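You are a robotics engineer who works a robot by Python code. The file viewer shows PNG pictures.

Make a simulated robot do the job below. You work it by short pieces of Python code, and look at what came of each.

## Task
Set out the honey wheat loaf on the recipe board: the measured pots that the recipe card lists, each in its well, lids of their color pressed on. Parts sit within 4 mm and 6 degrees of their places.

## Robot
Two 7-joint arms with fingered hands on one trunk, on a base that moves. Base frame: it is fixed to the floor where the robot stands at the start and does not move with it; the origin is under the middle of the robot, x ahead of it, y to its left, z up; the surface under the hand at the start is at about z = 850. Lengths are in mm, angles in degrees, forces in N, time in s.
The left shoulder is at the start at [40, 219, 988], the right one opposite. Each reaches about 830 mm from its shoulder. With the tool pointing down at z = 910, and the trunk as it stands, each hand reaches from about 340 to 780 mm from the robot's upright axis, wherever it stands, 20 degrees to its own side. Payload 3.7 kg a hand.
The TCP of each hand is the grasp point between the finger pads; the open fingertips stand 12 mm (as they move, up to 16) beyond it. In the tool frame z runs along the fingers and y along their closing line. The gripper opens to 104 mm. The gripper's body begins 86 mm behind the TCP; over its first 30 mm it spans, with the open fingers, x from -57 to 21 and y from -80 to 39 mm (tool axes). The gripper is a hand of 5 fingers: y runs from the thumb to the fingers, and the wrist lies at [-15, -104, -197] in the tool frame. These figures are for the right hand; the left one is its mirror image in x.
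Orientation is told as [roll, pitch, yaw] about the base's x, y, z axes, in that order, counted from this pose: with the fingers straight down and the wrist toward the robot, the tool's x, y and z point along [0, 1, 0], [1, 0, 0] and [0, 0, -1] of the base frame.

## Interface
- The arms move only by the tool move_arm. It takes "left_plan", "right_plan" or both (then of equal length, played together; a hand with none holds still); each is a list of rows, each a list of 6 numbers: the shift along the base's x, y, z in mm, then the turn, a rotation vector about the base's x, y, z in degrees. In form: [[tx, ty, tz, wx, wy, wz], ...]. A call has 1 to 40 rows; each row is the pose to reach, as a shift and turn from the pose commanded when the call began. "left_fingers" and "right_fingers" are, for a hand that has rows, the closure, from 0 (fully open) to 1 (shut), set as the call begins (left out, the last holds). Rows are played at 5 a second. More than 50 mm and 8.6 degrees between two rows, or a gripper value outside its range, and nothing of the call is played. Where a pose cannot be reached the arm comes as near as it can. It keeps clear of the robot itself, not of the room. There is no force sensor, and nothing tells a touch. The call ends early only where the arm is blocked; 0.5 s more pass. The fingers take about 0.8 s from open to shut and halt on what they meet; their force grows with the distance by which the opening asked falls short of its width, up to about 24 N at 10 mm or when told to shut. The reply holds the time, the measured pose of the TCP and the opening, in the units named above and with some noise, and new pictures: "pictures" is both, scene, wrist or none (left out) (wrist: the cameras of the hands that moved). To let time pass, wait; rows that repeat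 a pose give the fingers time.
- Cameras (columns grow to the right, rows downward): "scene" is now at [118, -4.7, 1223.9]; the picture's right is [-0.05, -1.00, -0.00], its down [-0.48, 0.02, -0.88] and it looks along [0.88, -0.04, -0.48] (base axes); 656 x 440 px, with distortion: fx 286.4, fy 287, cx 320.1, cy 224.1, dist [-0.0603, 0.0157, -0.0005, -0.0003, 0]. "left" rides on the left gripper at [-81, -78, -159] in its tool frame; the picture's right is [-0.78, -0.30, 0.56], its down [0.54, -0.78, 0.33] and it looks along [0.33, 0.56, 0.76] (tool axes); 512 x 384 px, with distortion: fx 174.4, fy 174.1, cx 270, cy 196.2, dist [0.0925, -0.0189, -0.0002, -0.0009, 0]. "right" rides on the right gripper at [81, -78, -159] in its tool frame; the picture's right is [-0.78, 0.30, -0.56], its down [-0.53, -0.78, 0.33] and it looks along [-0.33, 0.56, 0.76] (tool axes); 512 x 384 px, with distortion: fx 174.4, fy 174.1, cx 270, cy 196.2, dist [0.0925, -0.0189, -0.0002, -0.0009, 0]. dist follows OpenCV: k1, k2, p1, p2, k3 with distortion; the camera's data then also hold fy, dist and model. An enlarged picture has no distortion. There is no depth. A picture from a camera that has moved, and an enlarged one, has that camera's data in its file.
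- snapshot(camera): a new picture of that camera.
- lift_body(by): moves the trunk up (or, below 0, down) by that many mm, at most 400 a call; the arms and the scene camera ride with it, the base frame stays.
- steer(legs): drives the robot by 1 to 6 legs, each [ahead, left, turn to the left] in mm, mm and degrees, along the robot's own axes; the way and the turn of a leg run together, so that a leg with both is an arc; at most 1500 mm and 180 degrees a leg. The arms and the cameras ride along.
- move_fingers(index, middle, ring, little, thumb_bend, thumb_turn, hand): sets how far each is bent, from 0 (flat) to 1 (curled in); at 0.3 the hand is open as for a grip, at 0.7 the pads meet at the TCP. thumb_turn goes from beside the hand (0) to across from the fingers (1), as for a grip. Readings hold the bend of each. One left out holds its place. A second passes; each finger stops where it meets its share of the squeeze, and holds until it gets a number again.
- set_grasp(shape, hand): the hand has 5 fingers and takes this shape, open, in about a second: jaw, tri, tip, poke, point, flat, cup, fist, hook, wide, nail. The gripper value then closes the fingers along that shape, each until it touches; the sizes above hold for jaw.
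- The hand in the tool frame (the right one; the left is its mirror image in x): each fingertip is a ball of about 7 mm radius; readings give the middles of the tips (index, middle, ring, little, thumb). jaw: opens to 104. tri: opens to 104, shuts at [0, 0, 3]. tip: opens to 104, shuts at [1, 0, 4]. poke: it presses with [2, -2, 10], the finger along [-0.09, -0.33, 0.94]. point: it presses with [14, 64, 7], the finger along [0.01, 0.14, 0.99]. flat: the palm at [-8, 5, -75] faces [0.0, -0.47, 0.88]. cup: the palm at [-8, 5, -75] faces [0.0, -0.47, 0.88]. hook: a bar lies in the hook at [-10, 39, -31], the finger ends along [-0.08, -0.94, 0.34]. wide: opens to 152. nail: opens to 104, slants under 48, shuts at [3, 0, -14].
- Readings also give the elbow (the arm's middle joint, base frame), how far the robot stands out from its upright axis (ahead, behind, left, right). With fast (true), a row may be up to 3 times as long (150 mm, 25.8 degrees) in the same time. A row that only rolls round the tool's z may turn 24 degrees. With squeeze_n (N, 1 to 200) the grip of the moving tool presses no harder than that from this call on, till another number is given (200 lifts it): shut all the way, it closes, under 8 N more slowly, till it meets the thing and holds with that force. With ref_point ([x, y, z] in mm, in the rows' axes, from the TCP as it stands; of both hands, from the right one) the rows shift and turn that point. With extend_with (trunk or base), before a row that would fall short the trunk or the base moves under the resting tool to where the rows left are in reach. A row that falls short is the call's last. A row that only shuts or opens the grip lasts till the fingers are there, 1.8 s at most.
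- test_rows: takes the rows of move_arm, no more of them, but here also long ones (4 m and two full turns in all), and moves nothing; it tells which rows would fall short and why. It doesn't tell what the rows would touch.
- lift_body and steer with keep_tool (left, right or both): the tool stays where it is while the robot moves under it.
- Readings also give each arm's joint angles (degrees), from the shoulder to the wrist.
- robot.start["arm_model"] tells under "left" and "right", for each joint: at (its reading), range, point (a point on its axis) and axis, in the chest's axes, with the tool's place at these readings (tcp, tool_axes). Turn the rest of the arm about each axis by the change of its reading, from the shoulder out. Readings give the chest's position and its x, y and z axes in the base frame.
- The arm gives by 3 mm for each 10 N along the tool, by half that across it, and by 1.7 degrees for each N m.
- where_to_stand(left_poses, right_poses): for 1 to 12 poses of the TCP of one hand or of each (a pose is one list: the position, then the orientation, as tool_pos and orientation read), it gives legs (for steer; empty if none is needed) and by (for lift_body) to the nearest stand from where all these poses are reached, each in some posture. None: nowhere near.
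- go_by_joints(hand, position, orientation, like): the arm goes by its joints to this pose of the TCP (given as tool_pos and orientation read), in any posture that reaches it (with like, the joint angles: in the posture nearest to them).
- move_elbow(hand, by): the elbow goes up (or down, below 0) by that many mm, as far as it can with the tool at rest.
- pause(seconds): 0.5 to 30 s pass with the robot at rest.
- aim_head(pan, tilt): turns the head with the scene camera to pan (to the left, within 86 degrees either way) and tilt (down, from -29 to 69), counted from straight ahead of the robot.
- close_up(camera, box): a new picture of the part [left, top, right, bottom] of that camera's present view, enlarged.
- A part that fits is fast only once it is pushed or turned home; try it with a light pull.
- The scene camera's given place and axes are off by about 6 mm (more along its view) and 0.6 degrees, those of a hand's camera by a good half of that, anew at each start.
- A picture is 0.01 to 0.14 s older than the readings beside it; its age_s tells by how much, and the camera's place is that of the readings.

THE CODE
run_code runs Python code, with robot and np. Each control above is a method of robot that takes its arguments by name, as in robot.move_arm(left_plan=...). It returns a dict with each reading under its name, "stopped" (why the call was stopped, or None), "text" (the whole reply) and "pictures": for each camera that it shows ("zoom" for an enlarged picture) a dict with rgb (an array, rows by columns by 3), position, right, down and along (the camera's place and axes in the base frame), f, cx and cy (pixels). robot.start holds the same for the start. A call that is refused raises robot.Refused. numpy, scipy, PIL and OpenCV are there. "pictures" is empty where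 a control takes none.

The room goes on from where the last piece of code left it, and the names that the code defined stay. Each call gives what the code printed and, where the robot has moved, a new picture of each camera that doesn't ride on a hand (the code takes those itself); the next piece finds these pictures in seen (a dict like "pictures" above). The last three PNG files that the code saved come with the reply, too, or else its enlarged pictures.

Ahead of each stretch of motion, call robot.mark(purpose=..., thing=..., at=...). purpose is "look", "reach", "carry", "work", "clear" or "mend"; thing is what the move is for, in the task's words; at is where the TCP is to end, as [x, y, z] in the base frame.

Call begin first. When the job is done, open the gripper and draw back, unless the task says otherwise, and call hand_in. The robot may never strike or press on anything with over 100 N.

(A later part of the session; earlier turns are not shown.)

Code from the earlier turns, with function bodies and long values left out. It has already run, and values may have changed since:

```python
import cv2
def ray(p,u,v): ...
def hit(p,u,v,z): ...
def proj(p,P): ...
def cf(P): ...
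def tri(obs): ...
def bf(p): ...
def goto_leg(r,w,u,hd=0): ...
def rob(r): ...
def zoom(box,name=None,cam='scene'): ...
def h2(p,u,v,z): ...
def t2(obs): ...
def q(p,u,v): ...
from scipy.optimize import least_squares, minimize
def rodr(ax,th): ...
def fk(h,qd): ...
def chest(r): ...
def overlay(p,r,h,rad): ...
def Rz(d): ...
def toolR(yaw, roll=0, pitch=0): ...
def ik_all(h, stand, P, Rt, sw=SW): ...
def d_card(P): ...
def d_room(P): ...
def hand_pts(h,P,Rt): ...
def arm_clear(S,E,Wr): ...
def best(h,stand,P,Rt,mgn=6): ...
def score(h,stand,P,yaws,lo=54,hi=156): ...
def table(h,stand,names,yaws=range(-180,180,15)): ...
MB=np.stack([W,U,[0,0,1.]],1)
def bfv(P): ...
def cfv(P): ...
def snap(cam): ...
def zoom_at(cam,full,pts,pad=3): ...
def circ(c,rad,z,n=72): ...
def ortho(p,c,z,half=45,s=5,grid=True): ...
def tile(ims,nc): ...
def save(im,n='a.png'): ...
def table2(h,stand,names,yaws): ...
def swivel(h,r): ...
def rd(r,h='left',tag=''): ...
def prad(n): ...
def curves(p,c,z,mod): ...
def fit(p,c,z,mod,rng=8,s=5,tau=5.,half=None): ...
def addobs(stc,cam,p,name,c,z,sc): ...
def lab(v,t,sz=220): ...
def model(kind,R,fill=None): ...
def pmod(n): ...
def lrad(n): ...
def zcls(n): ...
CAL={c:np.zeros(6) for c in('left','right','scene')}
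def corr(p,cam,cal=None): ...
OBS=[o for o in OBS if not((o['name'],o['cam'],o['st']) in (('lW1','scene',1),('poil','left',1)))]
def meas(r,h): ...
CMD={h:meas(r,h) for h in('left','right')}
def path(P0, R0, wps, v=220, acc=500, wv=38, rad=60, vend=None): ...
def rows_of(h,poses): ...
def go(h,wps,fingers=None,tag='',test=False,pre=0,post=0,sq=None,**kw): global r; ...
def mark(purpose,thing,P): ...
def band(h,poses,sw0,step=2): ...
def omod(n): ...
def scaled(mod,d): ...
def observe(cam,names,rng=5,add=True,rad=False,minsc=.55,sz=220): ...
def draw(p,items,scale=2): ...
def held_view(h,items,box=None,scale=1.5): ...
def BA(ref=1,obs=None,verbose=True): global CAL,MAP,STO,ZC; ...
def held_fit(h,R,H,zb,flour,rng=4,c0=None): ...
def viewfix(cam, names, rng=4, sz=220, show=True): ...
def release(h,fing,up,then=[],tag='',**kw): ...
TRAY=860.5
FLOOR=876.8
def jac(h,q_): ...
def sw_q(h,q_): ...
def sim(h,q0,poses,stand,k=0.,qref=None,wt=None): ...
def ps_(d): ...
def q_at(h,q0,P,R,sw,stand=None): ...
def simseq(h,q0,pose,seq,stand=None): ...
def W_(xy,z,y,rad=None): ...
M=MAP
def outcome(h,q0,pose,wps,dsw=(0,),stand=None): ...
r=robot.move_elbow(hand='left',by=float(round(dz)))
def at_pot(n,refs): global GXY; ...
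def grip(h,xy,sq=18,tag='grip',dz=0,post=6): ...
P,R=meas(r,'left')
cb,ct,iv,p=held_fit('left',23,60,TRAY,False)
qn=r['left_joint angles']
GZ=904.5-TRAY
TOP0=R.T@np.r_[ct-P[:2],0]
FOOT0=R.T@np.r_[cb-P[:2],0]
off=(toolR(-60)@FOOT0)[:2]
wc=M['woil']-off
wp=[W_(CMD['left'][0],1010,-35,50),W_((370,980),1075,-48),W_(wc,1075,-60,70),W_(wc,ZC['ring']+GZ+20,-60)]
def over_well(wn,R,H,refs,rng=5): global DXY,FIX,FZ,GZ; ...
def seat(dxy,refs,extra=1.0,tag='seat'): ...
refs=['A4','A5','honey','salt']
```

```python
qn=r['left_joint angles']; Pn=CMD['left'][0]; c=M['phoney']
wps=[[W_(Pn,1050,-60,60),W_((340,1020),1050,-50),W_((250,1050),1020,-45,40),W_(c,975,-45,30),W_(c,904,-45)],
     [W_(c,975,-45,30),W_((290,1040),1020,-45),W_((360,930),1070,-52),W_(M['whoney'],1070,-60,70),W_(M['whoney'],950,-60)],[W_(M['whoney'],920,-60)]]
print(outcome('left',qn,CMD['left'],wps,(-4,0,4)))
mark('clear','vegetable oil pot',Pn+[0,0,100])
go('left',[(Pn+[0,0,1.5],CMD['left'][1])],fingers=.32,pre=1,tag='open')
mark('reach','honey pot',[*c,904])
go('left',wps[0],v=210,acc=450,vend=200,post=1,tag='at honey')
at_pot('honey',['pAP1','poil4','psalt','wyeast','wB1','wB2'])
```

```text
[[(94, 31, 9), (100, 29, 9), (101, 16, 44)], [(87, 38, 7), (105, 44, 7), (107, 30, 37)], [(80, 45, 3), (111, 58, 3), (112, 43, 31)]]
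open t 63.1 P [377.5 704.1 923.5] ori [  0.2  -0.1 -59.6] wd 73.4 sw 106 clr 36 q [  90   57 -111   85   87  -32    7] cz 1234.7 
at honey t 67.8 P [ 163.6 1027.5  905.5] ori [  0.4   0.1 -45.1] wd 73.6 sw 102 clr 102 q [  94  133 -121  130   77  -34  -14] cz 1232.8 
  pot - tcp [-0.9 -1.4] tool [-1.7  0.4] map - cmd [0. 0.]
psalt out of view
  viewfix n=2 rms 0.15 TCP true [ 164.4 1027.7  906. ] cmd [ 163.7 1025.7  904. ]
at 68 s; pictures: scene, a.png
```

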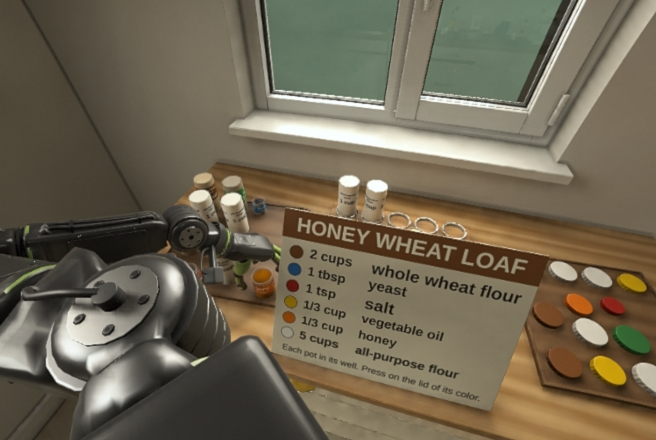

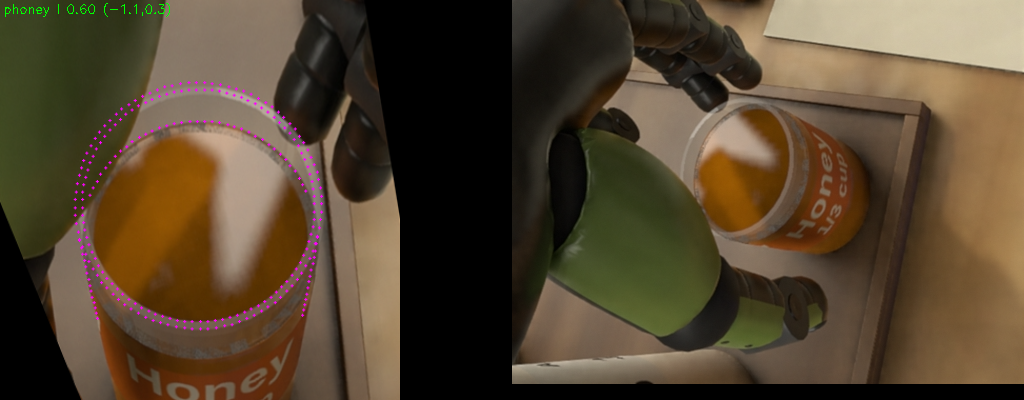

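```python
def grip_and_note(R_,H,dxy,dz=-1,sq=18):
    global GZ,TOP0,FOOT0
    grip('left',CMD['left'][0][:2]+dxy,dz=dz,sq=sq)
    P,R=meas(r,'left'); GZ=P[2]-TRAY; cb,ct,iv,p=held_fit('left',R_,H,TRAY,False,rng=6); TOP0=R.T@np.r_[ct-P[:2],0]; FOOT0=R.T@np.r_[cb-P[:2],0]
    print('  GZ',GZ,'foot',FOOT0,'top',TOP0); save(tile(iv+[p['rgb']],3))
grip_and_note(23,60,np.array([-.5,-1.2]))
qn=np.array(r['left_joint angles']); c=CMD['left'][0]; wc=M['whoney']-(toolR(-60)@TOP0)[:2]
wps=[[W_(c,975,-45,30),W_((290,1040),1020,-45),W_((360,930),1075,-52),W_(wc,1075,-60)],[W_(wc,950,-60)],[W_(wc,920,-60)]]
for d,o in zip((-25,-20,-15,-10,-4,0,4),outcome('left',qn,CMD['left'],wps,(-25,-20,-15,-10,-4,0,4))): print(d,o)
```

```text
grip t 69.7 P [ 163.2 1024.4  903.2] ori [  0.3   0.2 -45.1] wd 42.5 sw 102 clr 100 q [  94  133 -122  130   76  -34  -13] cz 1233.1 
  tips [[-9.3, 26.0, 3.9], [9.6, 26.6, 3.5], [25.0, -7.2, -57.2], [35.6, -8.6, -63.6], [-0.3, -30.2, 3.3]]
  GZ 42.700000000000045 foot [5.1 3.6 0. ] top [ 0.5 -4.1  0. ]
-25 [(107, 101, 2), (113, 61, 29), (114, 45, 28)]
-20 [(104, 101, 4), (109, 52, 34), (110, 38, 33)]
-15 [(100, 93, 7), (105, 43, 38), (106, 29, 38)]
-10 [(96, 83, 8), (101, 33, 43), (103, 19, 43)]
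-4 [(92, 71, 10), (97, 20, 49), (98, 7, 49)]
0 [(89, 62, 11), (94, 11, 53), (95, -2, 53)]
4 [(86, 54, 11), (91, 3, 57), (92, -10, 57)]
at 70 s; pictures: scene, a.png
```

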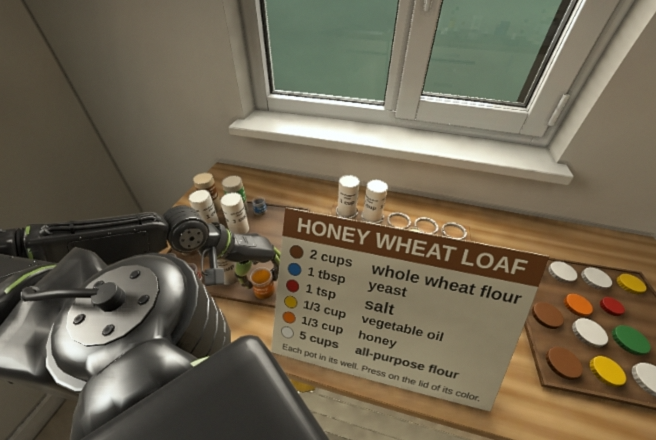

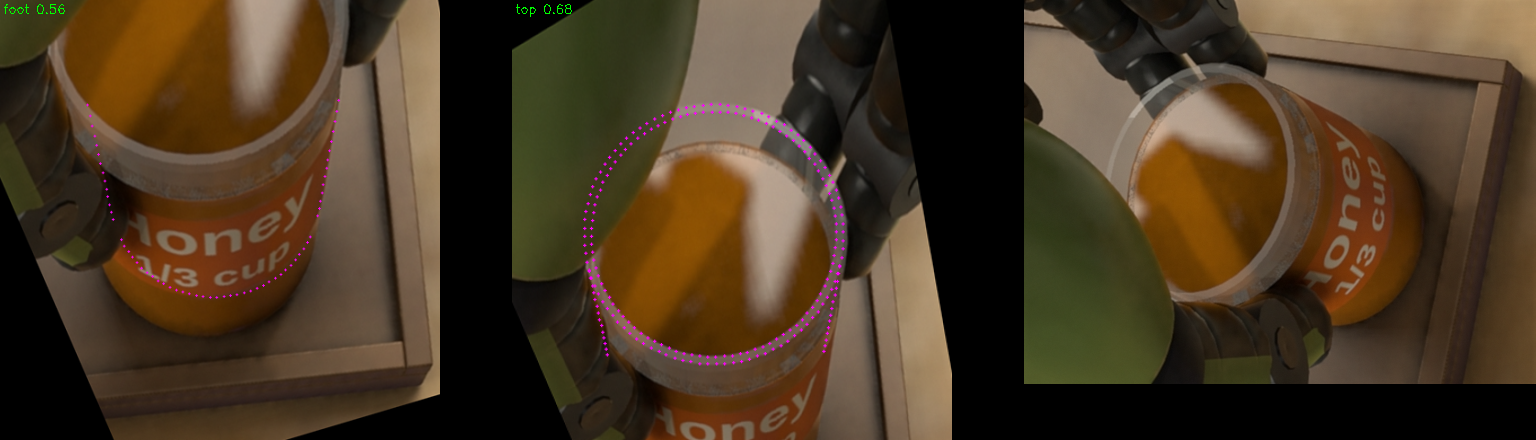

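```python
FOOT0=np.array([0,-3.,0]); wc=M['whoney']-(toolR(-60)@FOOT0)[:2]
def need_elbow(h,wps,want=25,target=None):
    global r
    qn=np.array(r[h+'_joint angles']); o=outcome(h,qn,CMD[h],wps)[0]; print('  predicted',o)
    if min(x[1] for x in o)>=want: return
    s0=sw_q(h,qn)
    for d in range(4,50,2):
        o=outcome(h,qn,CMD[h],wps,(d,))[0]
        if min(x[1] for x in o)>=(target or want+17): break
    else: raise RuntimeError('no elbow')
    dz=fk(h,q_at(h,qn,*CMD[h],s0+d))[2][3][2]-fk(h,qn)[2][3][2]; r=robot.move_elbow(hand=h,by=float(round(dz))); rd(r,h,'elbow %+d'%dz)
    o=outcome(h,np.array(r[h+'_joint angles']),CMD[h],wps)[0]; print('  predicted',o)
    if min(x[1] for x in o)<want-8: raise RuntimeError('elbow low')
mark('carry','honey pot',[*wc,FLOOR+GZ])
go('left',[W_(c,975,-45,30),W_((290,1040),1020,-45),W_((360,930),1070,-52),W_(wc,1070,-60)],v=170,acc=280,tag='high over honey well')
zh=ZC['ring']+GZ+22
need_elbow('left',[[W_(wc,zh,-60)],[W_(wc,918,-60)]])
go('left',[W_(wc,zh,-60)],v=150,acc=280,vend=200,post=1,tag='over honey well')
refs=['A4','A5','salt','A3','lW1','lBr1']
over_well('honey',23,60,refs)
```

```text
high over honey well t 75.2 P [ 376.5  608.  1071.2] ori [  0.1   0.  -60. ] wd 38.5 sw 89 clr 62 q [ 94  45 -90  77  86 -57  10] cz 1230.9 
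  predicted [(94, 11, 53), (95, -2, 53)]
elbow +46 t 76.4 P [ 376.7  608.2 1071.1] ori [  0.   0. -60.] wd 38.3 sw 105 clr 106 q [ 107   43 -111   77   98  -47   10] cz 1232.1 
  predicted [(110, 55, 32), (111, 40, 32)]
over honey well t 78.3 P [377.9 607.3 948.2] ori [  0.   0. -60.] wd 38.0 sw 110 clr 58 q [  95   41 -116   75   92  -33   12] cz 1231.2 
  viewfix n=4 rms 0.10 TCP true [378.4 607.7 948.6] cmd [377.6 607.6 949.6]
  slip -2.1 GZ 40.6 foot [377.6 611.3 908. ] foot moved [ 1.1 -0.5  0. ] top moved [ 0.3  0.6 -0. ] ring direct [-0.6  0.4] need [-1.7 -0.9]
at 78 s; pictures: scene, a.png
```

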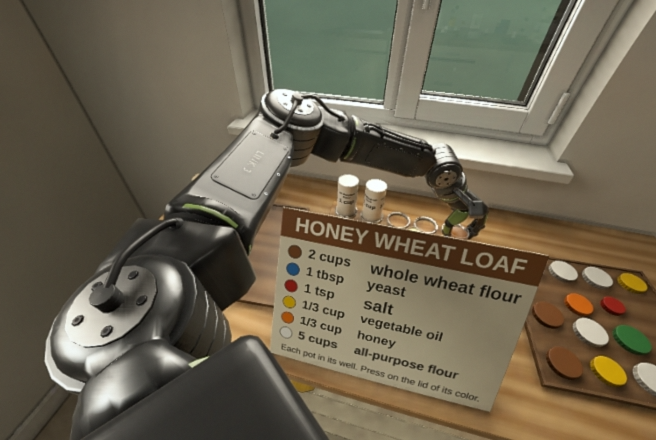

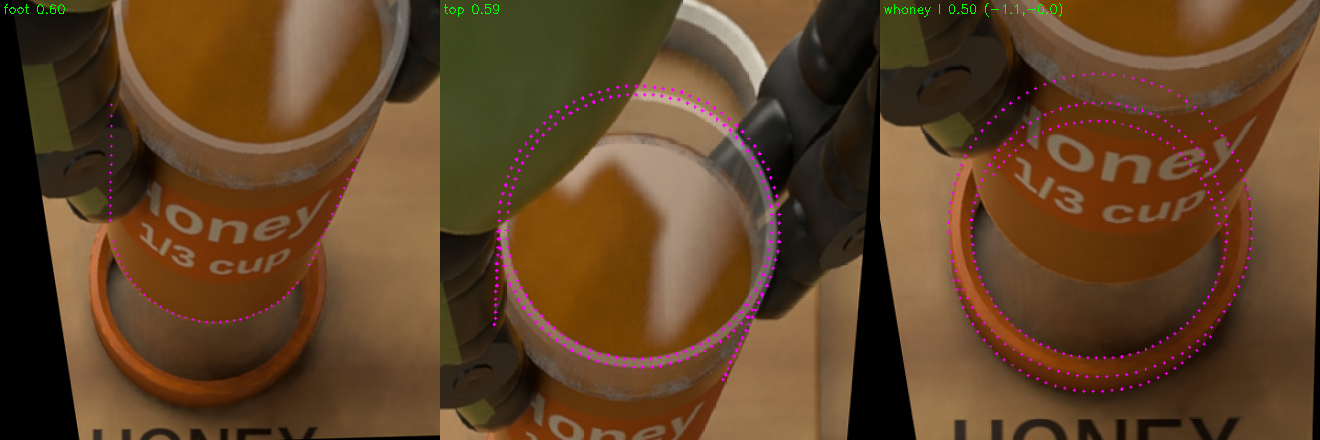

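```python
print(r['left_fingertips']); FZ=907.3
seat([-2.1,-0.8],['A4','A5','salt'])
```

```text
[[-8.4, 24.7, 4.1], [9.1, 26.3, 3.8], [24.5, -3.6, -64.6], [36.6, -6.8, -70.9], [-0.3, -30.2, 3.3]]
seat t 80.0 P [376.2 605.9 918.6] ori [  0.    0.3 -60. ] wd 38.1 sw 112 clr 45 q [  92   40 -116   73   90  -30   13] cz 1235.3 
  viewfix n=1 rms 0.02 TCP true [376.2 606.5 918.7] cmd [375.5 606.8 918.1]
  foot z 878.1194840504374
at 80 s; pictures: scene, b.png
```

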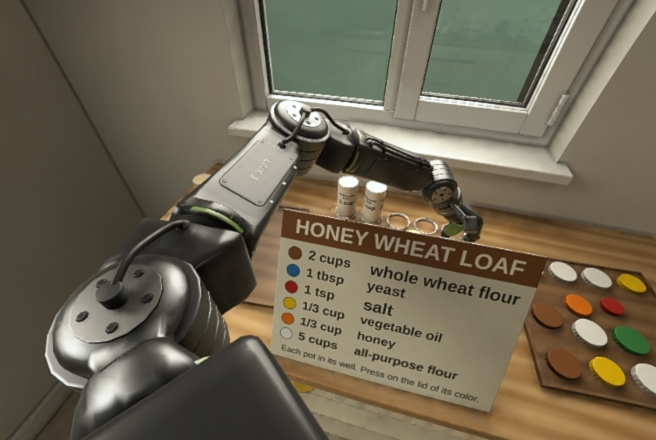

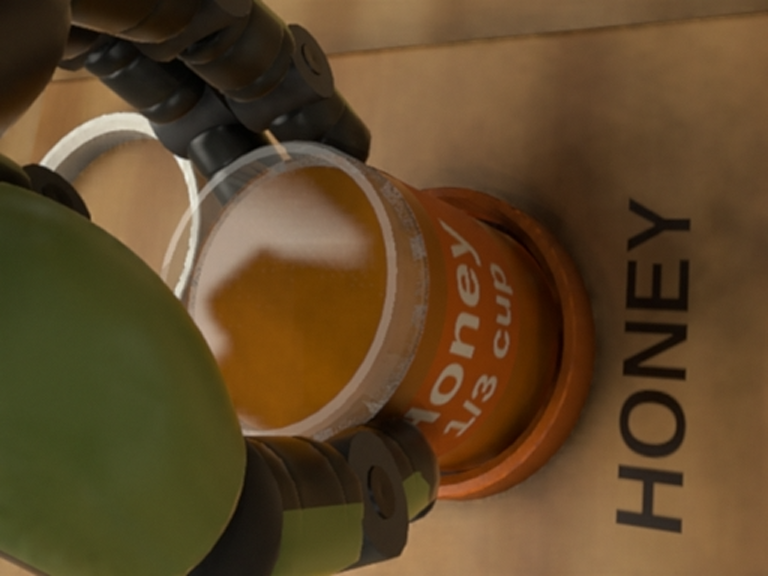

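```python
qn=r['left_joint angles']; Pn=CMD['left'][0]; c=M['pAP1']
wps=[[W_(Pn,1060,-60,70),W_((330,1050),1060,-65),W_(c,1035,-70,45),W_(c,960,-70)],
     [W_(c,1040,-70,50),W_((350,1000),1125,-50),W_(M['wA5'],1125,-35,70),W_(M['wA5'],1008,-35)],[W_(M['wA5'],977,-35)]]
print(outcome('left',qn,CMD['left'],wps,(-4,0,4)))
mark('clear','honey pot',Pn+[0,0,100])
go('left',[(Pn+[0,0,-.5],CMD['left'][1])],fingers=.24,pre=1,tag='open')
mark('reach','all-purpose flour pot',[*c,960])
go('left',wps[0],v=220,acc=450,vend=200,post=1,tag='at AP1')
at_pot('AP1',['psalt','wyeast','wB1','wB2','wsalt'])
```

```text
[[(75, 38, 9), (97, 42, 9), (98, 28, 46)], [(70, 47, 8), (101, 50, 8), (102, 35, 44)], [(65, 53, 7), (106, 59, 7), (107, 44, 38)]]
open t 81.5 P [376.4 606.  918.9] ori [  0.    0.2 -60. ] wd 78.8 sw 112 clr 46 q [  92   40 -117   73   90  -30   14] cz 1235.4 
at AP1 t 87.0 P [ 175.  1126.9  961.2] ori [  0.    0.1 -69.6] wd 78.8 sw 69 clr 210 q [ 120  140 -106  108  103  -84  -63] cz 1233.0 
  pot - tcp [ 1.9 -1.2] tool [1.4 1.8] map - cmd [0. 0.]
  viewfix n=4 rms 0.07 TCP true [ 175.3 1127.4  960.7] cmd [ 176.2 1126.5  960. ]
at 87 s; pictures: scene, a.png
```

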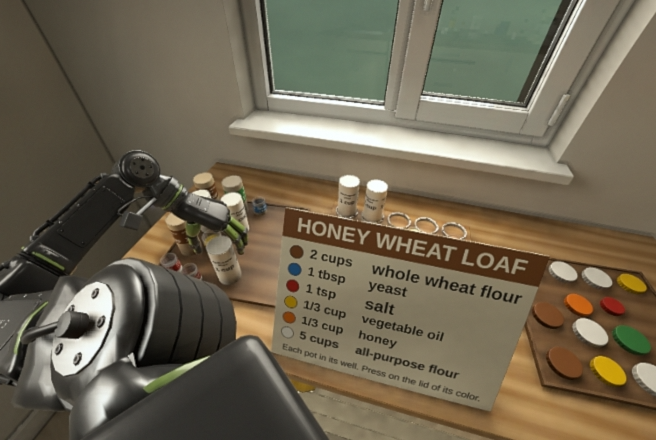

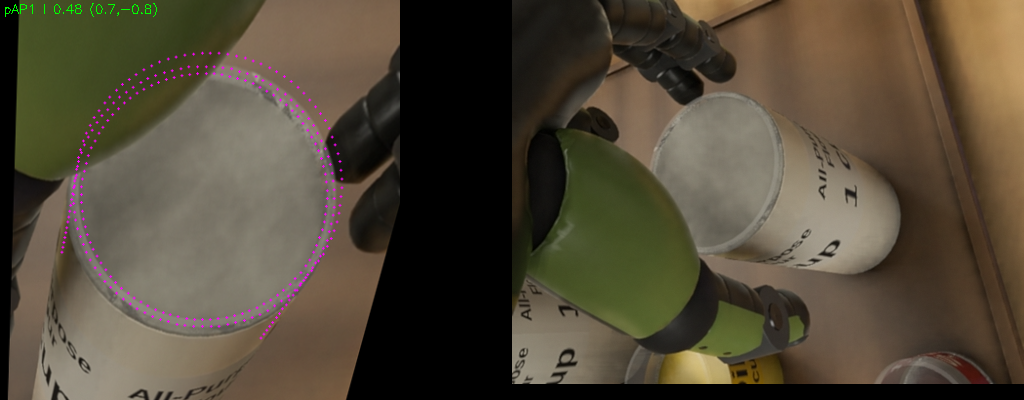

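```python
grip_and_note(27,117,np.array([.9,-.9]))
if np.linalg.norm(FOOT0-TOP0)>3 or np.linalg.norm(FOOT0)>4.5: FOOT0=np.array([0,-1.5,0])
c=CMD['left'][0]; yw=-35; wc=M['wA5']-(toolR(yw)@FOOT0)[:2]; zh=ZC['ring']+GZ+24
wps=[[W_(c,1040,-70,50),W_((350,1000),1125,-52),W_(wc,1125,yw,70),W_(wc,zh,yw)],[W_(wc,975,yw)]]
o=outcome('left',r['left_joint angles'],CMD['left'],wps,(-4,0,4)); print(o)
assert min(x[1] for y in o for x in y)>15
mark('carry','all-purpose flour pot',[*wc,FLOOR+GZ])
go('left',wps[0],v=210,acc=380,vend=220,post=1,tag='over A5')
refs=['A4','salt','lW1','lBr1','lW2','lO']
over_well('A5',27,117,refs)
```

```text
grip t 88.8 P [ 177.  1126.2  959.6] ori [ -0.1   0.1 -69.6] wd 45.4 sw 70 clr 209 q [ 120  140 -106  107  102  -84  -63] cz 1233.0 
  tips [[-9.8, 30.6, 3.9], [8.7, 29.4, 4.0], [24.9, -7.3, -60.5], [35.5, -8.0, -66.2], [0.3, -31.5, 3.3]]
  GZ 99.10000000000002 foot [-1.5  0.9  0. ] top [-2.4 -0.6  0. ]
[[(106, 60, 8), (107, 43, 38)], [(103, 53, 8), (104, 37, 42)], [(99, 46, 9), (100, 30, 46)]]
over A5 t 94.6 P [ 470.3  595.3 1007.6] ori [ -0.1   0.  -34.8] wd 44.3 sw 104 clr 57 q [  94   31 -106   51   85  -48   27] cz 1229.3 
wsalt out of view
lBr1 out of view
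lO out of view
  viewfix n=3 rms 0.09 TCP true [ 471.   594.6 1008.6] cmd [ 470.6  595.2 1008. ]
  slip -0.2 GZ 98.9 foot [470.1 596.3 909.7] foot moved [ 2.3 -2.7 -0. ] top moved [ 1.8 -1.9 -0. ] ring direct [-0.7  0.1] need [-0.  -2.8]
at 95 s; pictures: scene, a.png
```

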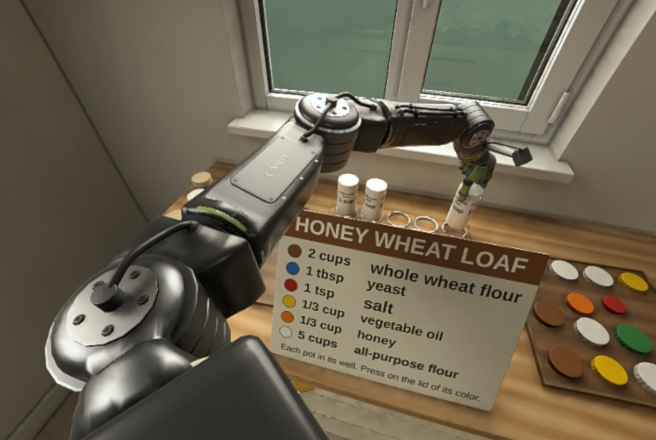

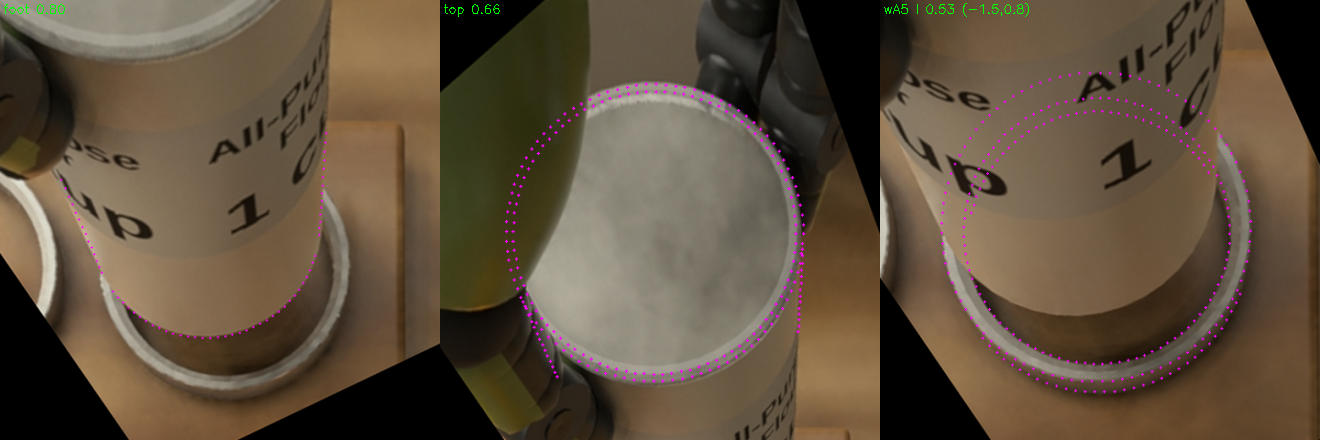

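```python
p=snap('left'); P,R=meas(r,'left'); C=cfv(p['position']); print(R.T@(C-P), R.T@MB.T@p['along'], p['age_s'])
for o in OBS[-60::12]: print(o['name'],o['p'].get('age_s'))
print(r['left_fingertips'])
```

```text
[ -80.4  -79.1 -159.7] [0.3 0.6 0.8] 0.041
wB1 0.054
wA3 0.04
wA4 0.051
whoney 0.052
wsalt 0.046
[[-9.8, 30.6, 3.9], [8.7, 29.4, 4.0], [25.1, -5.2, -64.7], [37.2, -6.2, -70.7], [0.3, -31.5, 3.3]]
at 95 s; pictures: none, as the robot has not moved
```

```python
meas0=meas
def meas(r_,h):
    P,R=meas0(r_,h)
    if r_ is r:
        C=cfv(snap(h)['position']); P2=C-R@np.array([-80.7 if h=='left' else 80.7,-78,-159.3]); DEV.append(P2-P); return P2,R
    return P,R
DEV=[]
seat([0,-2.7],['A4','A3']); print(DEV[-1])
```

```text
seat t 96.2 P [470.4 591.9 974. ] ori [ -0.1   0.  -34.8] wd 44.3 sw 104 clr 39 q [  91   30 -105   49   84  -45   28] cz 1229.3 
  viewfix n=2 rms 0.09 TCP true [470.1 591.2 975.2] cmd [470.6 592.5 974.1]
  foot z 876.3902014786565
[-1.2 -1.   0.2]
at 96 s; pictures: scene, b.png
```

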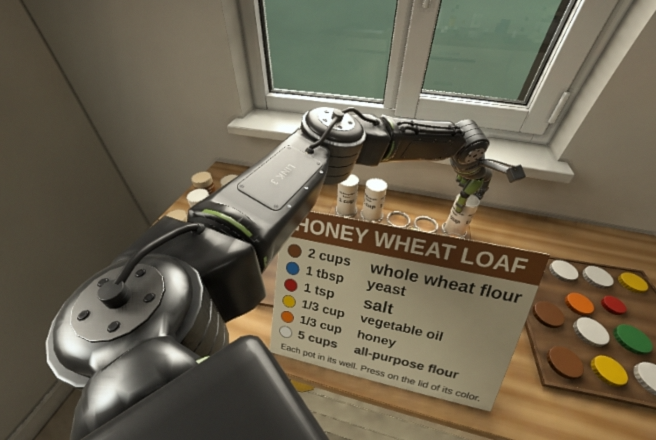

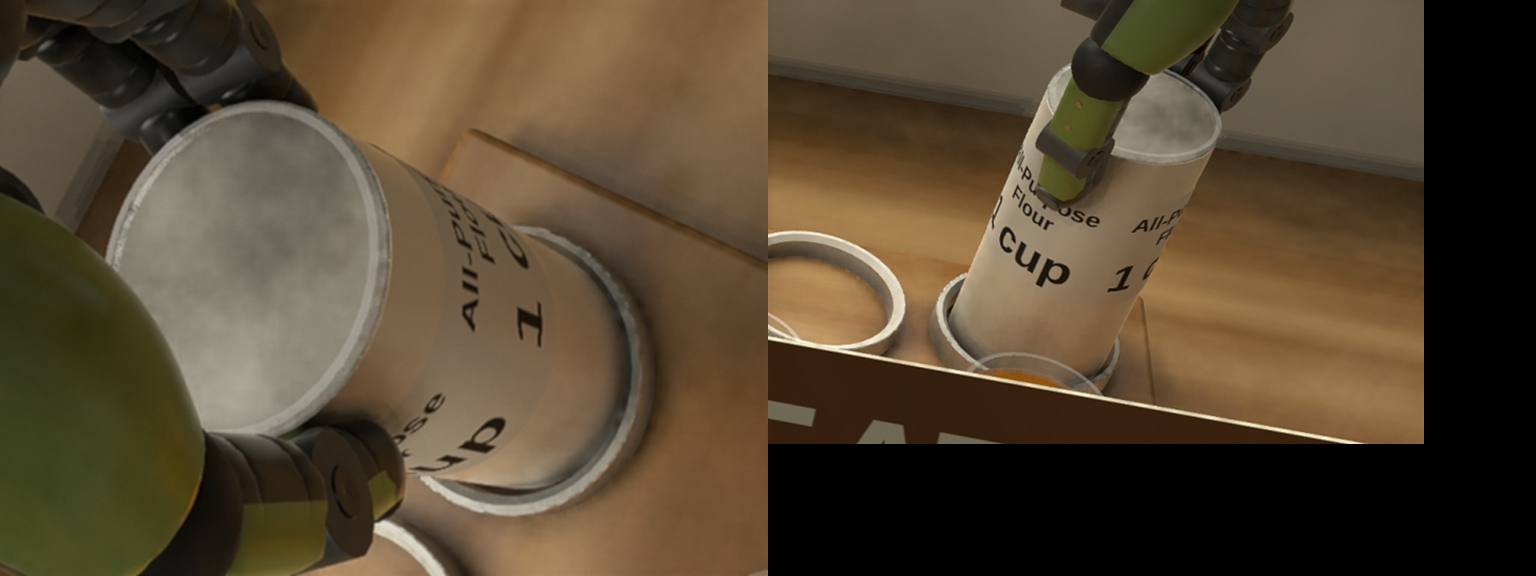

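```python
qn=r['left_joint angles']; Pn=CMD['left'][0]; c=M['psalt']
for yp in (-60,-70):
    wps=[[W_(Pn,1075,-35,50),W_((330,1040),1075,-55),W_(c,1030,yp,70),W_(c,893,yp)],
     [W_(c,1000,yp,50),W_((300,1040),1065,-85),W_(M['wsalt']+[30,40],1065,-120,70),W_(M['wsalt'],1000,-120,40),W_(M['wsalt'],938,-120)],[W_(M['wsalt'],908,-120)]]
    print(yp,outcome('left',qn,CMD['left'],wps,(-4,0,4))); go('left',wps[0],test=True)
```

```text
-60 [[(76, 36, -1), (104, 36, -1), (105, 21, 32)], [(72, 42, -1), (106, 41, -1), (107, 26, 30)], [(68, 49, -1), (109, 47, -1), (110, 31, 27)]]
rows 23 hand clr 45 every row is in reach
-70 [[(77, 36, 3), (104, 36, 3), (105, 21, 32)], [(73, 42, 2), (107, 43, 2), (108, 28, 29)], [(68, 49, 0), (110, 51, 1), (111, 35, 26)]]
rows 23 hand clr 45 every row is in reach
at 96 s; pictures: scene
```

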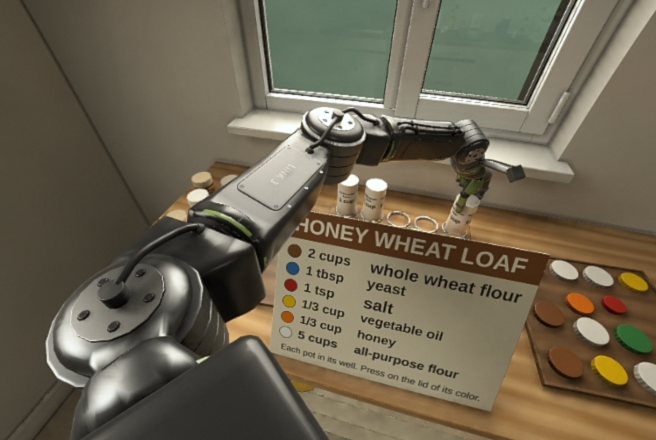

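```python
mark('clear','all-purpose flour pot',Pn+[0,0,100])
go('left',[(Pn+[0,0,1],CMD['left'][1])],fingers=.33,pre=1,tag='open')
mark('reach','salt pot',[*c,893])
go('left',wps[0],v=220,acc=450,vend=200,post=1,tag='at salt')
at_pot('salt',['poil4','wyeast','wB1','wB2','psaltT']); print(DEV[-1])
```

```text
open t 97.9 P [469.1 591.1 975.3] ori [ -0.1   0.  -34.8] wd 71.7 sw 104 clr 40 q [  91   30 -105   50   84  -45   28] cz 1229.3 
at salt t 103.7 P [ 137.9 1204.7  893.1] ori [  0.2   0.  -70. ] wd 71.7 sw 81 clr 255 q [ 114  144 -112   93  107  -80  -86] cz 1232.3 
  pot - tcp [1.3 0.7] tool [ 1.4 -0.2] map - cmd [0. 0.]
  viewfix n=1 rms 0.04 TCP true [ 135.2 1205.   892.2] cmd [ 137.6 1204.5  893. ]
[-1.6  0.6 -0.1]
at 104 s; pictures: scene, a.png
```

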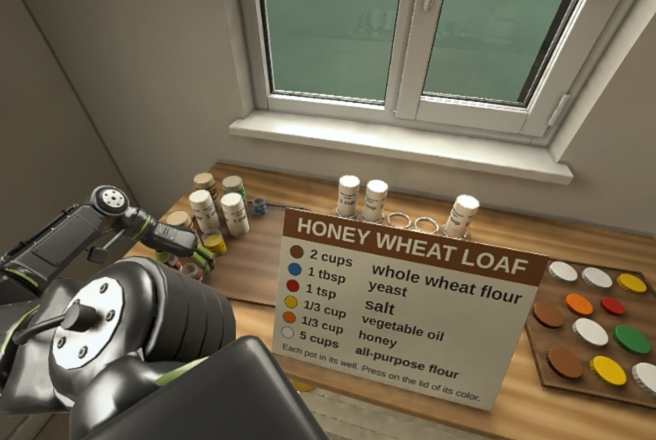

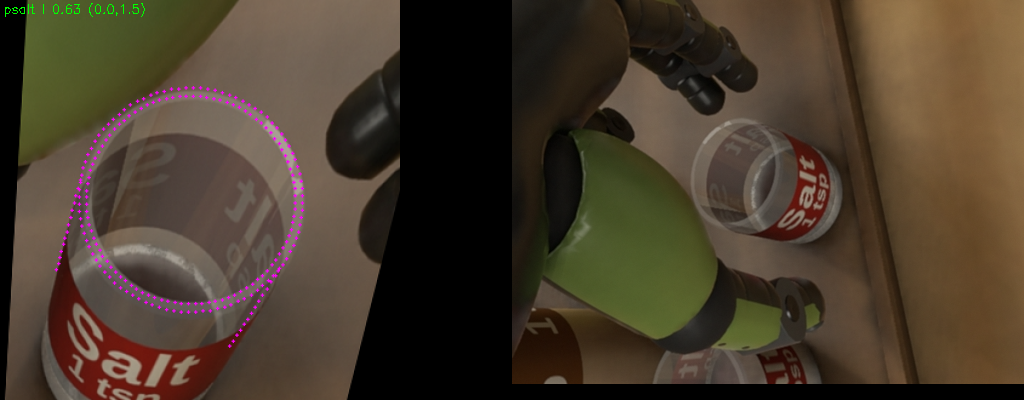

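```python
grip_and_note(18,46.5,np.array([1.3,.2]),dz=0,sq=14)
if np.linalg.norm(FOOT0-TOP0)>2.5: FOOT0=TOP0.copy()
c=CMD['left'][0]; yw=-120; wc=M['wsalt']-(toolR(yw)@FOOT0)[:2]; zh=ZC['ring']+GZ+22
wps=[[W_(c,1000,-70,50),W_((300,1040),1065,-88),W_(wc+[25,30],1065,yw)],[W_(wc,1000,yw,40),W_(wc,zh,yw)],[W_(wc,908,yw)]]
o=outcome('left',r['left_joint angles'],CMD['left'],wps,(-4,0,4)); print(o)
assert min(y[0][1] for y in o)>25
mark('carry','salt pot',[*wc,FLOOR+GZ])
go('left',wps[0],v=210,acc=380,tag='high over salt well')
need_elbow('left',wps[1:])
pl=snap('left'); save(cv2.resize(pl['rgb'],None,fx=2,fy=2,interpolation=cv2.INTER_CUBIC),'b.png')
```

```text
grip t 105.6 P [ 138.9 1204.4  894.5] ori [  0.2   0.  -70. ] wd 29.2 sw 82 clr 254 q [ 113  143 -112   93  109  -79  -86] cz 1232.0 
  tips [[-8.7, 20.2, 4.9], [8.6, 18.7, 4.5], [25.1, -7.0, -55.2], [35.6, -8.1, -62.0], [0.5, -28.6, 3.3]]
  GZ 32.4826660793226 foot [-1.1 -3.8 -0. ] top [-1.1 -5.  -0. ]
[[(98, 86, 3), (103, 34, 32), (104, 18, 33)], [(95, 79, 4), (101, 27, 34), (102, 11, 36)], [(92, 72, 5), (98, 20, 36), (99, 5, 39)]]
high over salt well t 110.4 P [ 314.1  694.4 1065.7] ori [   0.3    0.  -119.9] wd 27.9 sw 90 clr 72 q [ 94  53 -92  75 125 -75 -66] cz 1237.2 
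  predicted [(96, 14, 39), (97, -1, 41)]
elbow +53 t 111.5 P [ 312.4  695.8 1064.8] ori [   0.     0.1 -120. ] wd 27.5 sw 109 clr 118 q [ 112   50 -120   75  143  -68  -74] cz 1232.4 
  predicted [(114, 60, 21), (115, 45, 21)]
at 112 s; pictures: scene, a.png, b.png
```

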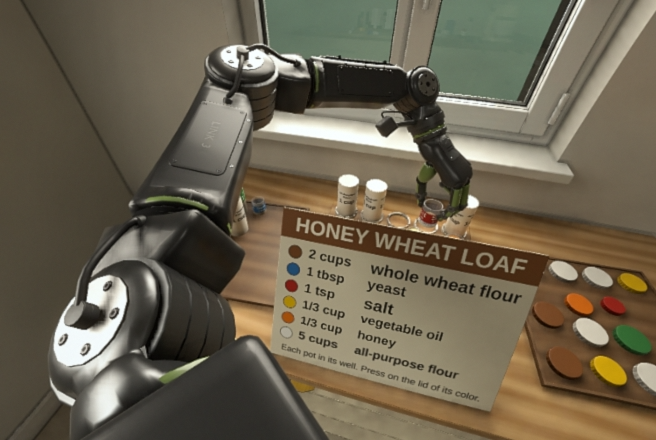

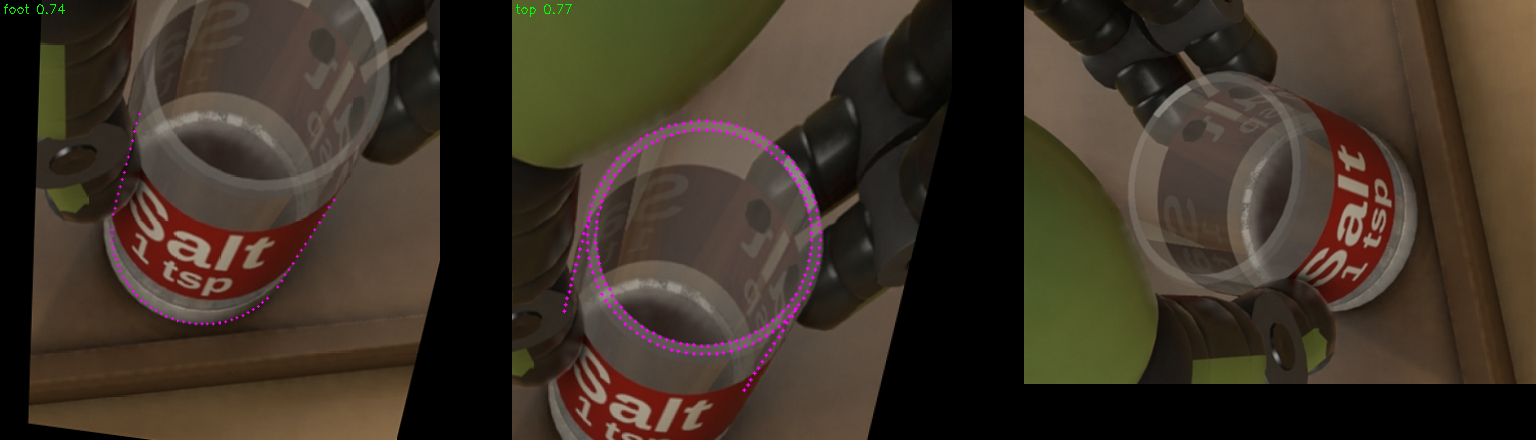

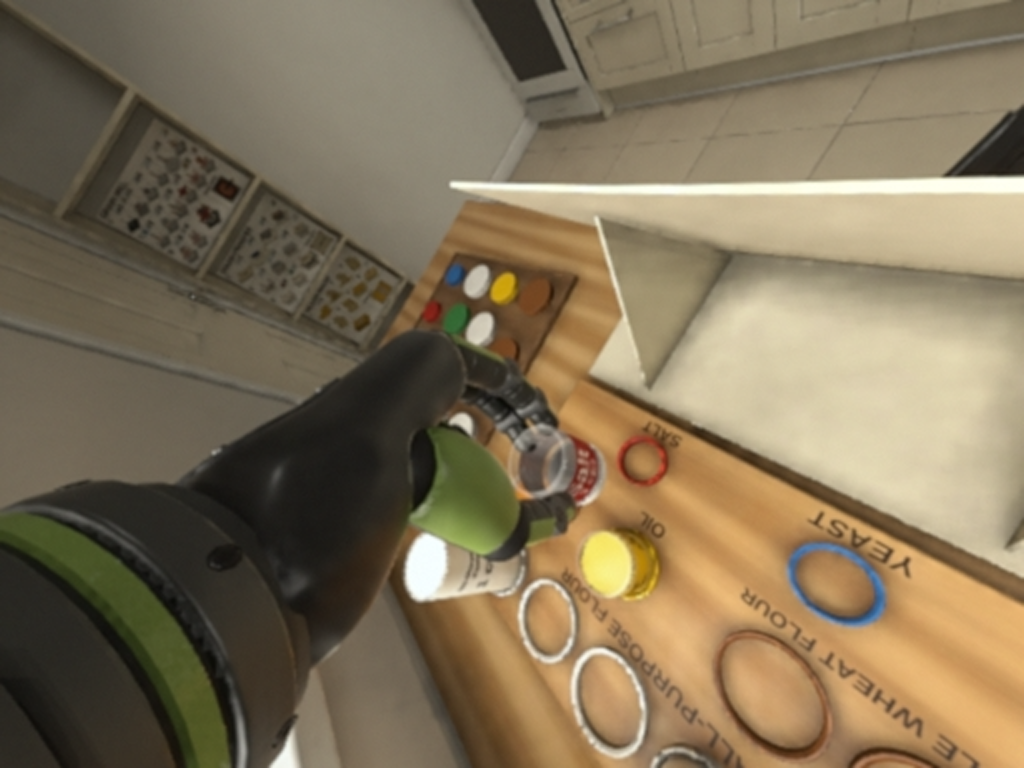

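```python
ims,o=observe('left',['wsalt','wyeast','wB2','wA3','wA4','lBr2','lY2','lW5']); print({k:v-M[k] for k,v in o.items()})
go('left',wps[1],v=150,acc=300,vend=200,post=1,tag='over salt well')
refs=['yeast','B2','A4','A3','lBr2','lY2']
over_well('salt',18,46.5,refs)
```

```text
{'wsalt': array([ 0.6, -0.3]), 'wyeast': array([ 0.6, -1.5]), 'wB2': array([ 0.1, -1.5]), 'wA3': array([-0.7, -0.5]), 'wA4': array([-0.8, -0. ]), 'lBr2': array([ 0.8, -1.1]), 'lY2': array([ 0.5, -0.8]), 'lW5': array([ 0.1, -1.2])}
over salt well t 113.5 P [288.3 665.5 940.3] ori [   0.     0.1 -120. ] wd 27.5 sw 111 clr 57 q [  95   47 -117   76  138  -53  -77] cz 1232.8 
wB2 out of view
wA3 out of view
  viewfix n=3 rms 0.17 TCP true [287.2 667.3 940. ] cmd [288.8 665.4 939.4]
  slip -1.6 GZ 30.8 foot [286.6 672.  909.2] foot moved [-1.7  0.2  0. ] top moved [-0.3  2.1  0. ] ring direct [-0.2  0.6] need [ 3.  -2.4]
at 113 s; pictures: scene, a.png
```

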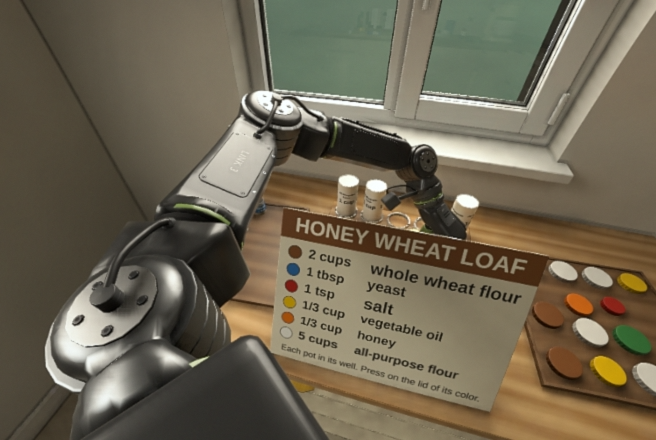

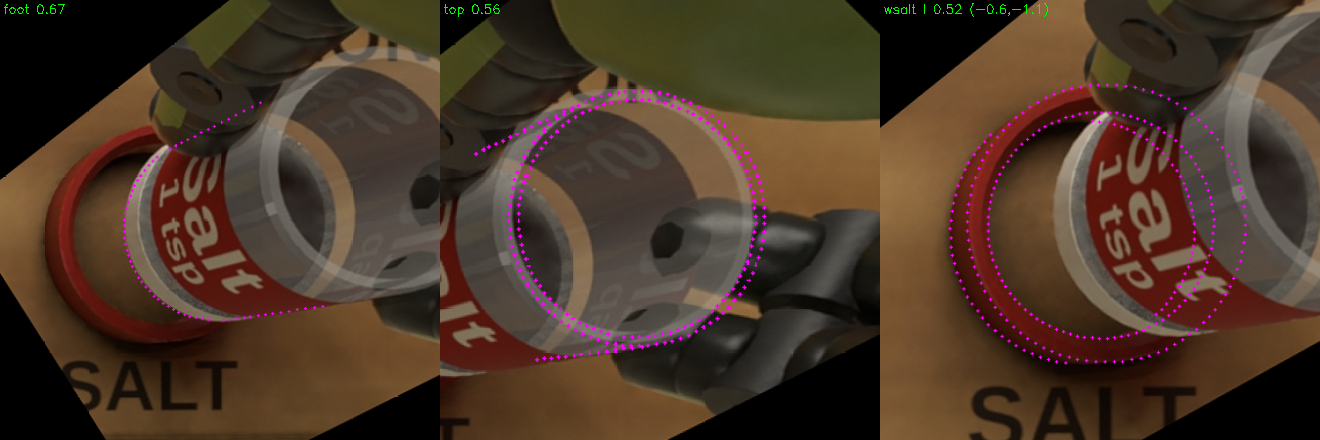

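```python
GZ=32.5; FZ=907.5
seat([2.6,-1.5],['yeast','A4'],extra=.8)
```

```text
seat t 114.9 P [291.8 664.7 908.8] ori [   0.     0.1 -120. ] wd 27.5 sw 111 clr 37 q [  90   45 -115   73  138  -52  -80] cz 1232.9 
wyeast out of view
Traceback (most recent call last):
  File "code65", line 2, in <module>
    seat([2.6,-1.5],['yeast','A4'],extra=.8)
    ~~~~^^^^^^^^^^^^^^^^^^^^^^^^^^^^^^^^^^^^
  File "code52", line 15, in seat
    fix,ims=viewfix('left',['w'+n for n in refs]); P,_=meas(r,'left'); print('  foot z',fix(P)[2]-GZ)
            ~~~~~~~^^^^^^^^^^^^^^^^^^^^^^^^^^^^^^
  File "code36", line 11, in viewfix
    S=least_squares(res,np.zeros(6)); d=S.x
  File "code36", line 9, in res
    e=[(cfv(hit(corr(x['p'],cam,CAL[cam]+d),*x['uv'],Pk[2]))-Pk)[:2]/.3 for x,Pk in zip(ob,P)]; e=np.concatenate(e)
                                                                                                  ~~~~~~~~~~~~~~^^^
ValueError: need at least one array to concatenate
at 115 s; pictures: scene, 537_zoom.png
```

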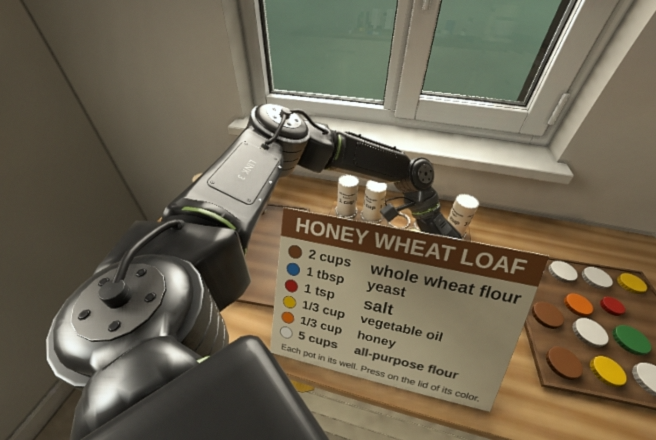

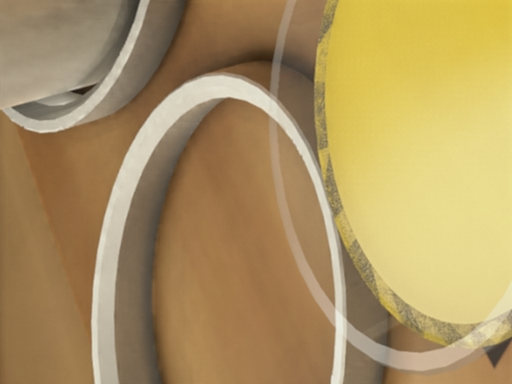

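```python
def viewfix(cam,names,rng=4,sz=220,show=True):
    n0=len(OBS); ims,o=observe(cam,names,rng=rng,sz=sz); ob=OBS[n0:]
    if not ob: print('  viewfix: none'); return (lambda X:np.array(X,float)),ims
    P=np.array([[*MAP[x['name']],ZC[zcls(x['name'])]] for x in ob])
    def res(d):
        e=[(cfv(hit(corr(x['p'],cam,CAL[cam]+d),*x['uv'],Pk[2]))-Pk)[:2]/.3 for x,Pk in zip(ob,P)]; e=np.concatenate(e)
        return np.r_[np.sign(e)*np.sqrt(2*(np.sqrt(1+e**2)-1)),d/([1.3]*3+[.12]*3)]
    S=least_squares(res,np.zeros(6)); d=S.x
    p0=corr(ob[0]['p'],cam); p1=corr(ob[0]['p'],cam,CAL[cam]+d); A0=np.stack([p0[k] for k in('right','down','along')],1); A1=np.stack([p1[k] for k in('right','down','along')],1)
    fix=lambda X: cfv((bfv(X)-p0['position'])@A0@A1.T+p1['position'])
    if show and cam!='scene': print('  viewfix n=%d rms %.2f'%(len(ob),np.sqrt((S.fun[:-6]**2).mean())*.3),'TCP true',fix(meas(r,cam)[0]),'cmd',CMD[cam][0])
    return fix,ims
P,_=meas(r,'left'); full=corr(snap('left'),'left'); p=zoom_at('left',full,np.r_[circ(P,42,P[2]+10),circ(P,42,877)]); save(cv2.resize(p['rgb'],None,fx=1.5,fy=1.5,interpolation=cv2.INTER_CUBIC)); print(P)
```

```text
[291.3 664.  908.4]
at 115 s; pictures: a.png
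```

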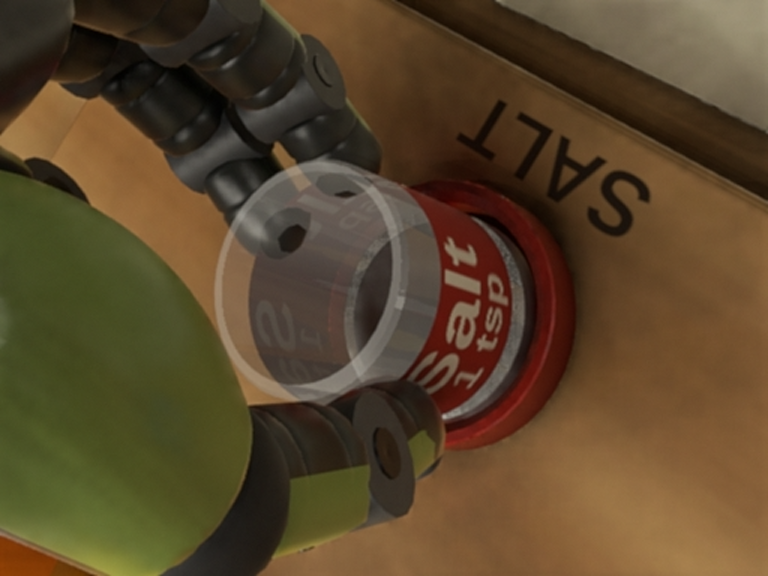

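```python
qn=r['left_joint angles']; Pn=CMD['left'][0]; c=M['pAP4']; yp=-45
wps=[[W_(Pn,1000,-120,30),W_(Pn+[35,40,0],1065,-118,50),W_((335,1040),1065,-65),W_(c,1040,yp,50),W_(c,959,yp)],
     [W_(c,1100,yp,70),W_((400,900),1125,-38),W_(M['wA4'],1125,-30,50),W_(M['wA4'],1008,-30)],[W_(M['wA4'],975,-30)]]
o=outcome('left',qn,CMD['left'],wps,(-4,0,4)); print(o); assert min(y[0][1] for y in o)>20
mark('clear','salt pot',Pn+[0,0,100])
go('left',[(Pn+[0,0,.5],CMD['left'][1])],fingers=.4,pre=1,tag='open')
mark('reach','all-purpose flour pot',[*c,959])
go('left',wps[0],fingers=.26,v=220,acc=450,vend=200,post=1,tag='at AP4')
at_pot('AP4',['poil4','wyeast','wB1','wB2'])
```

```text
[[(78, 29, 29), (100, 56, 29), (102, 42, 43)], [(72, 39, 26), (106, 69, 28), (108, 56, 36)], [(65, 49, 19), (112, 83, 26), (113, 69, 28)]]
open t 116.4 P [292.1 664.9 908.8] ori [   0.     0.1 -120. ] wd 64.2 sw 111 clr 37 q [  90   45 -115   73  138  -52  -80] cz 1232.8 
at AP4 t 121.4 P [ 325.9 1180.   960.7] ori [  0.1   0.  -44.9] wd 78.9 sw 72 clr 225 q [ 128  120 -115   80   98  -70  -50] cz 1233.5 
  pot - tcp [0.1 0.3] tool [ 0.3 -0.2] map - cmd [0. 0.]
  viewfix n=4 rms 0.10 TCP true [ 325.5 1179.8  960.5] cmd [ 327.  1179.6  959. ]
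at 121 s; pictures: scene, a.png
```

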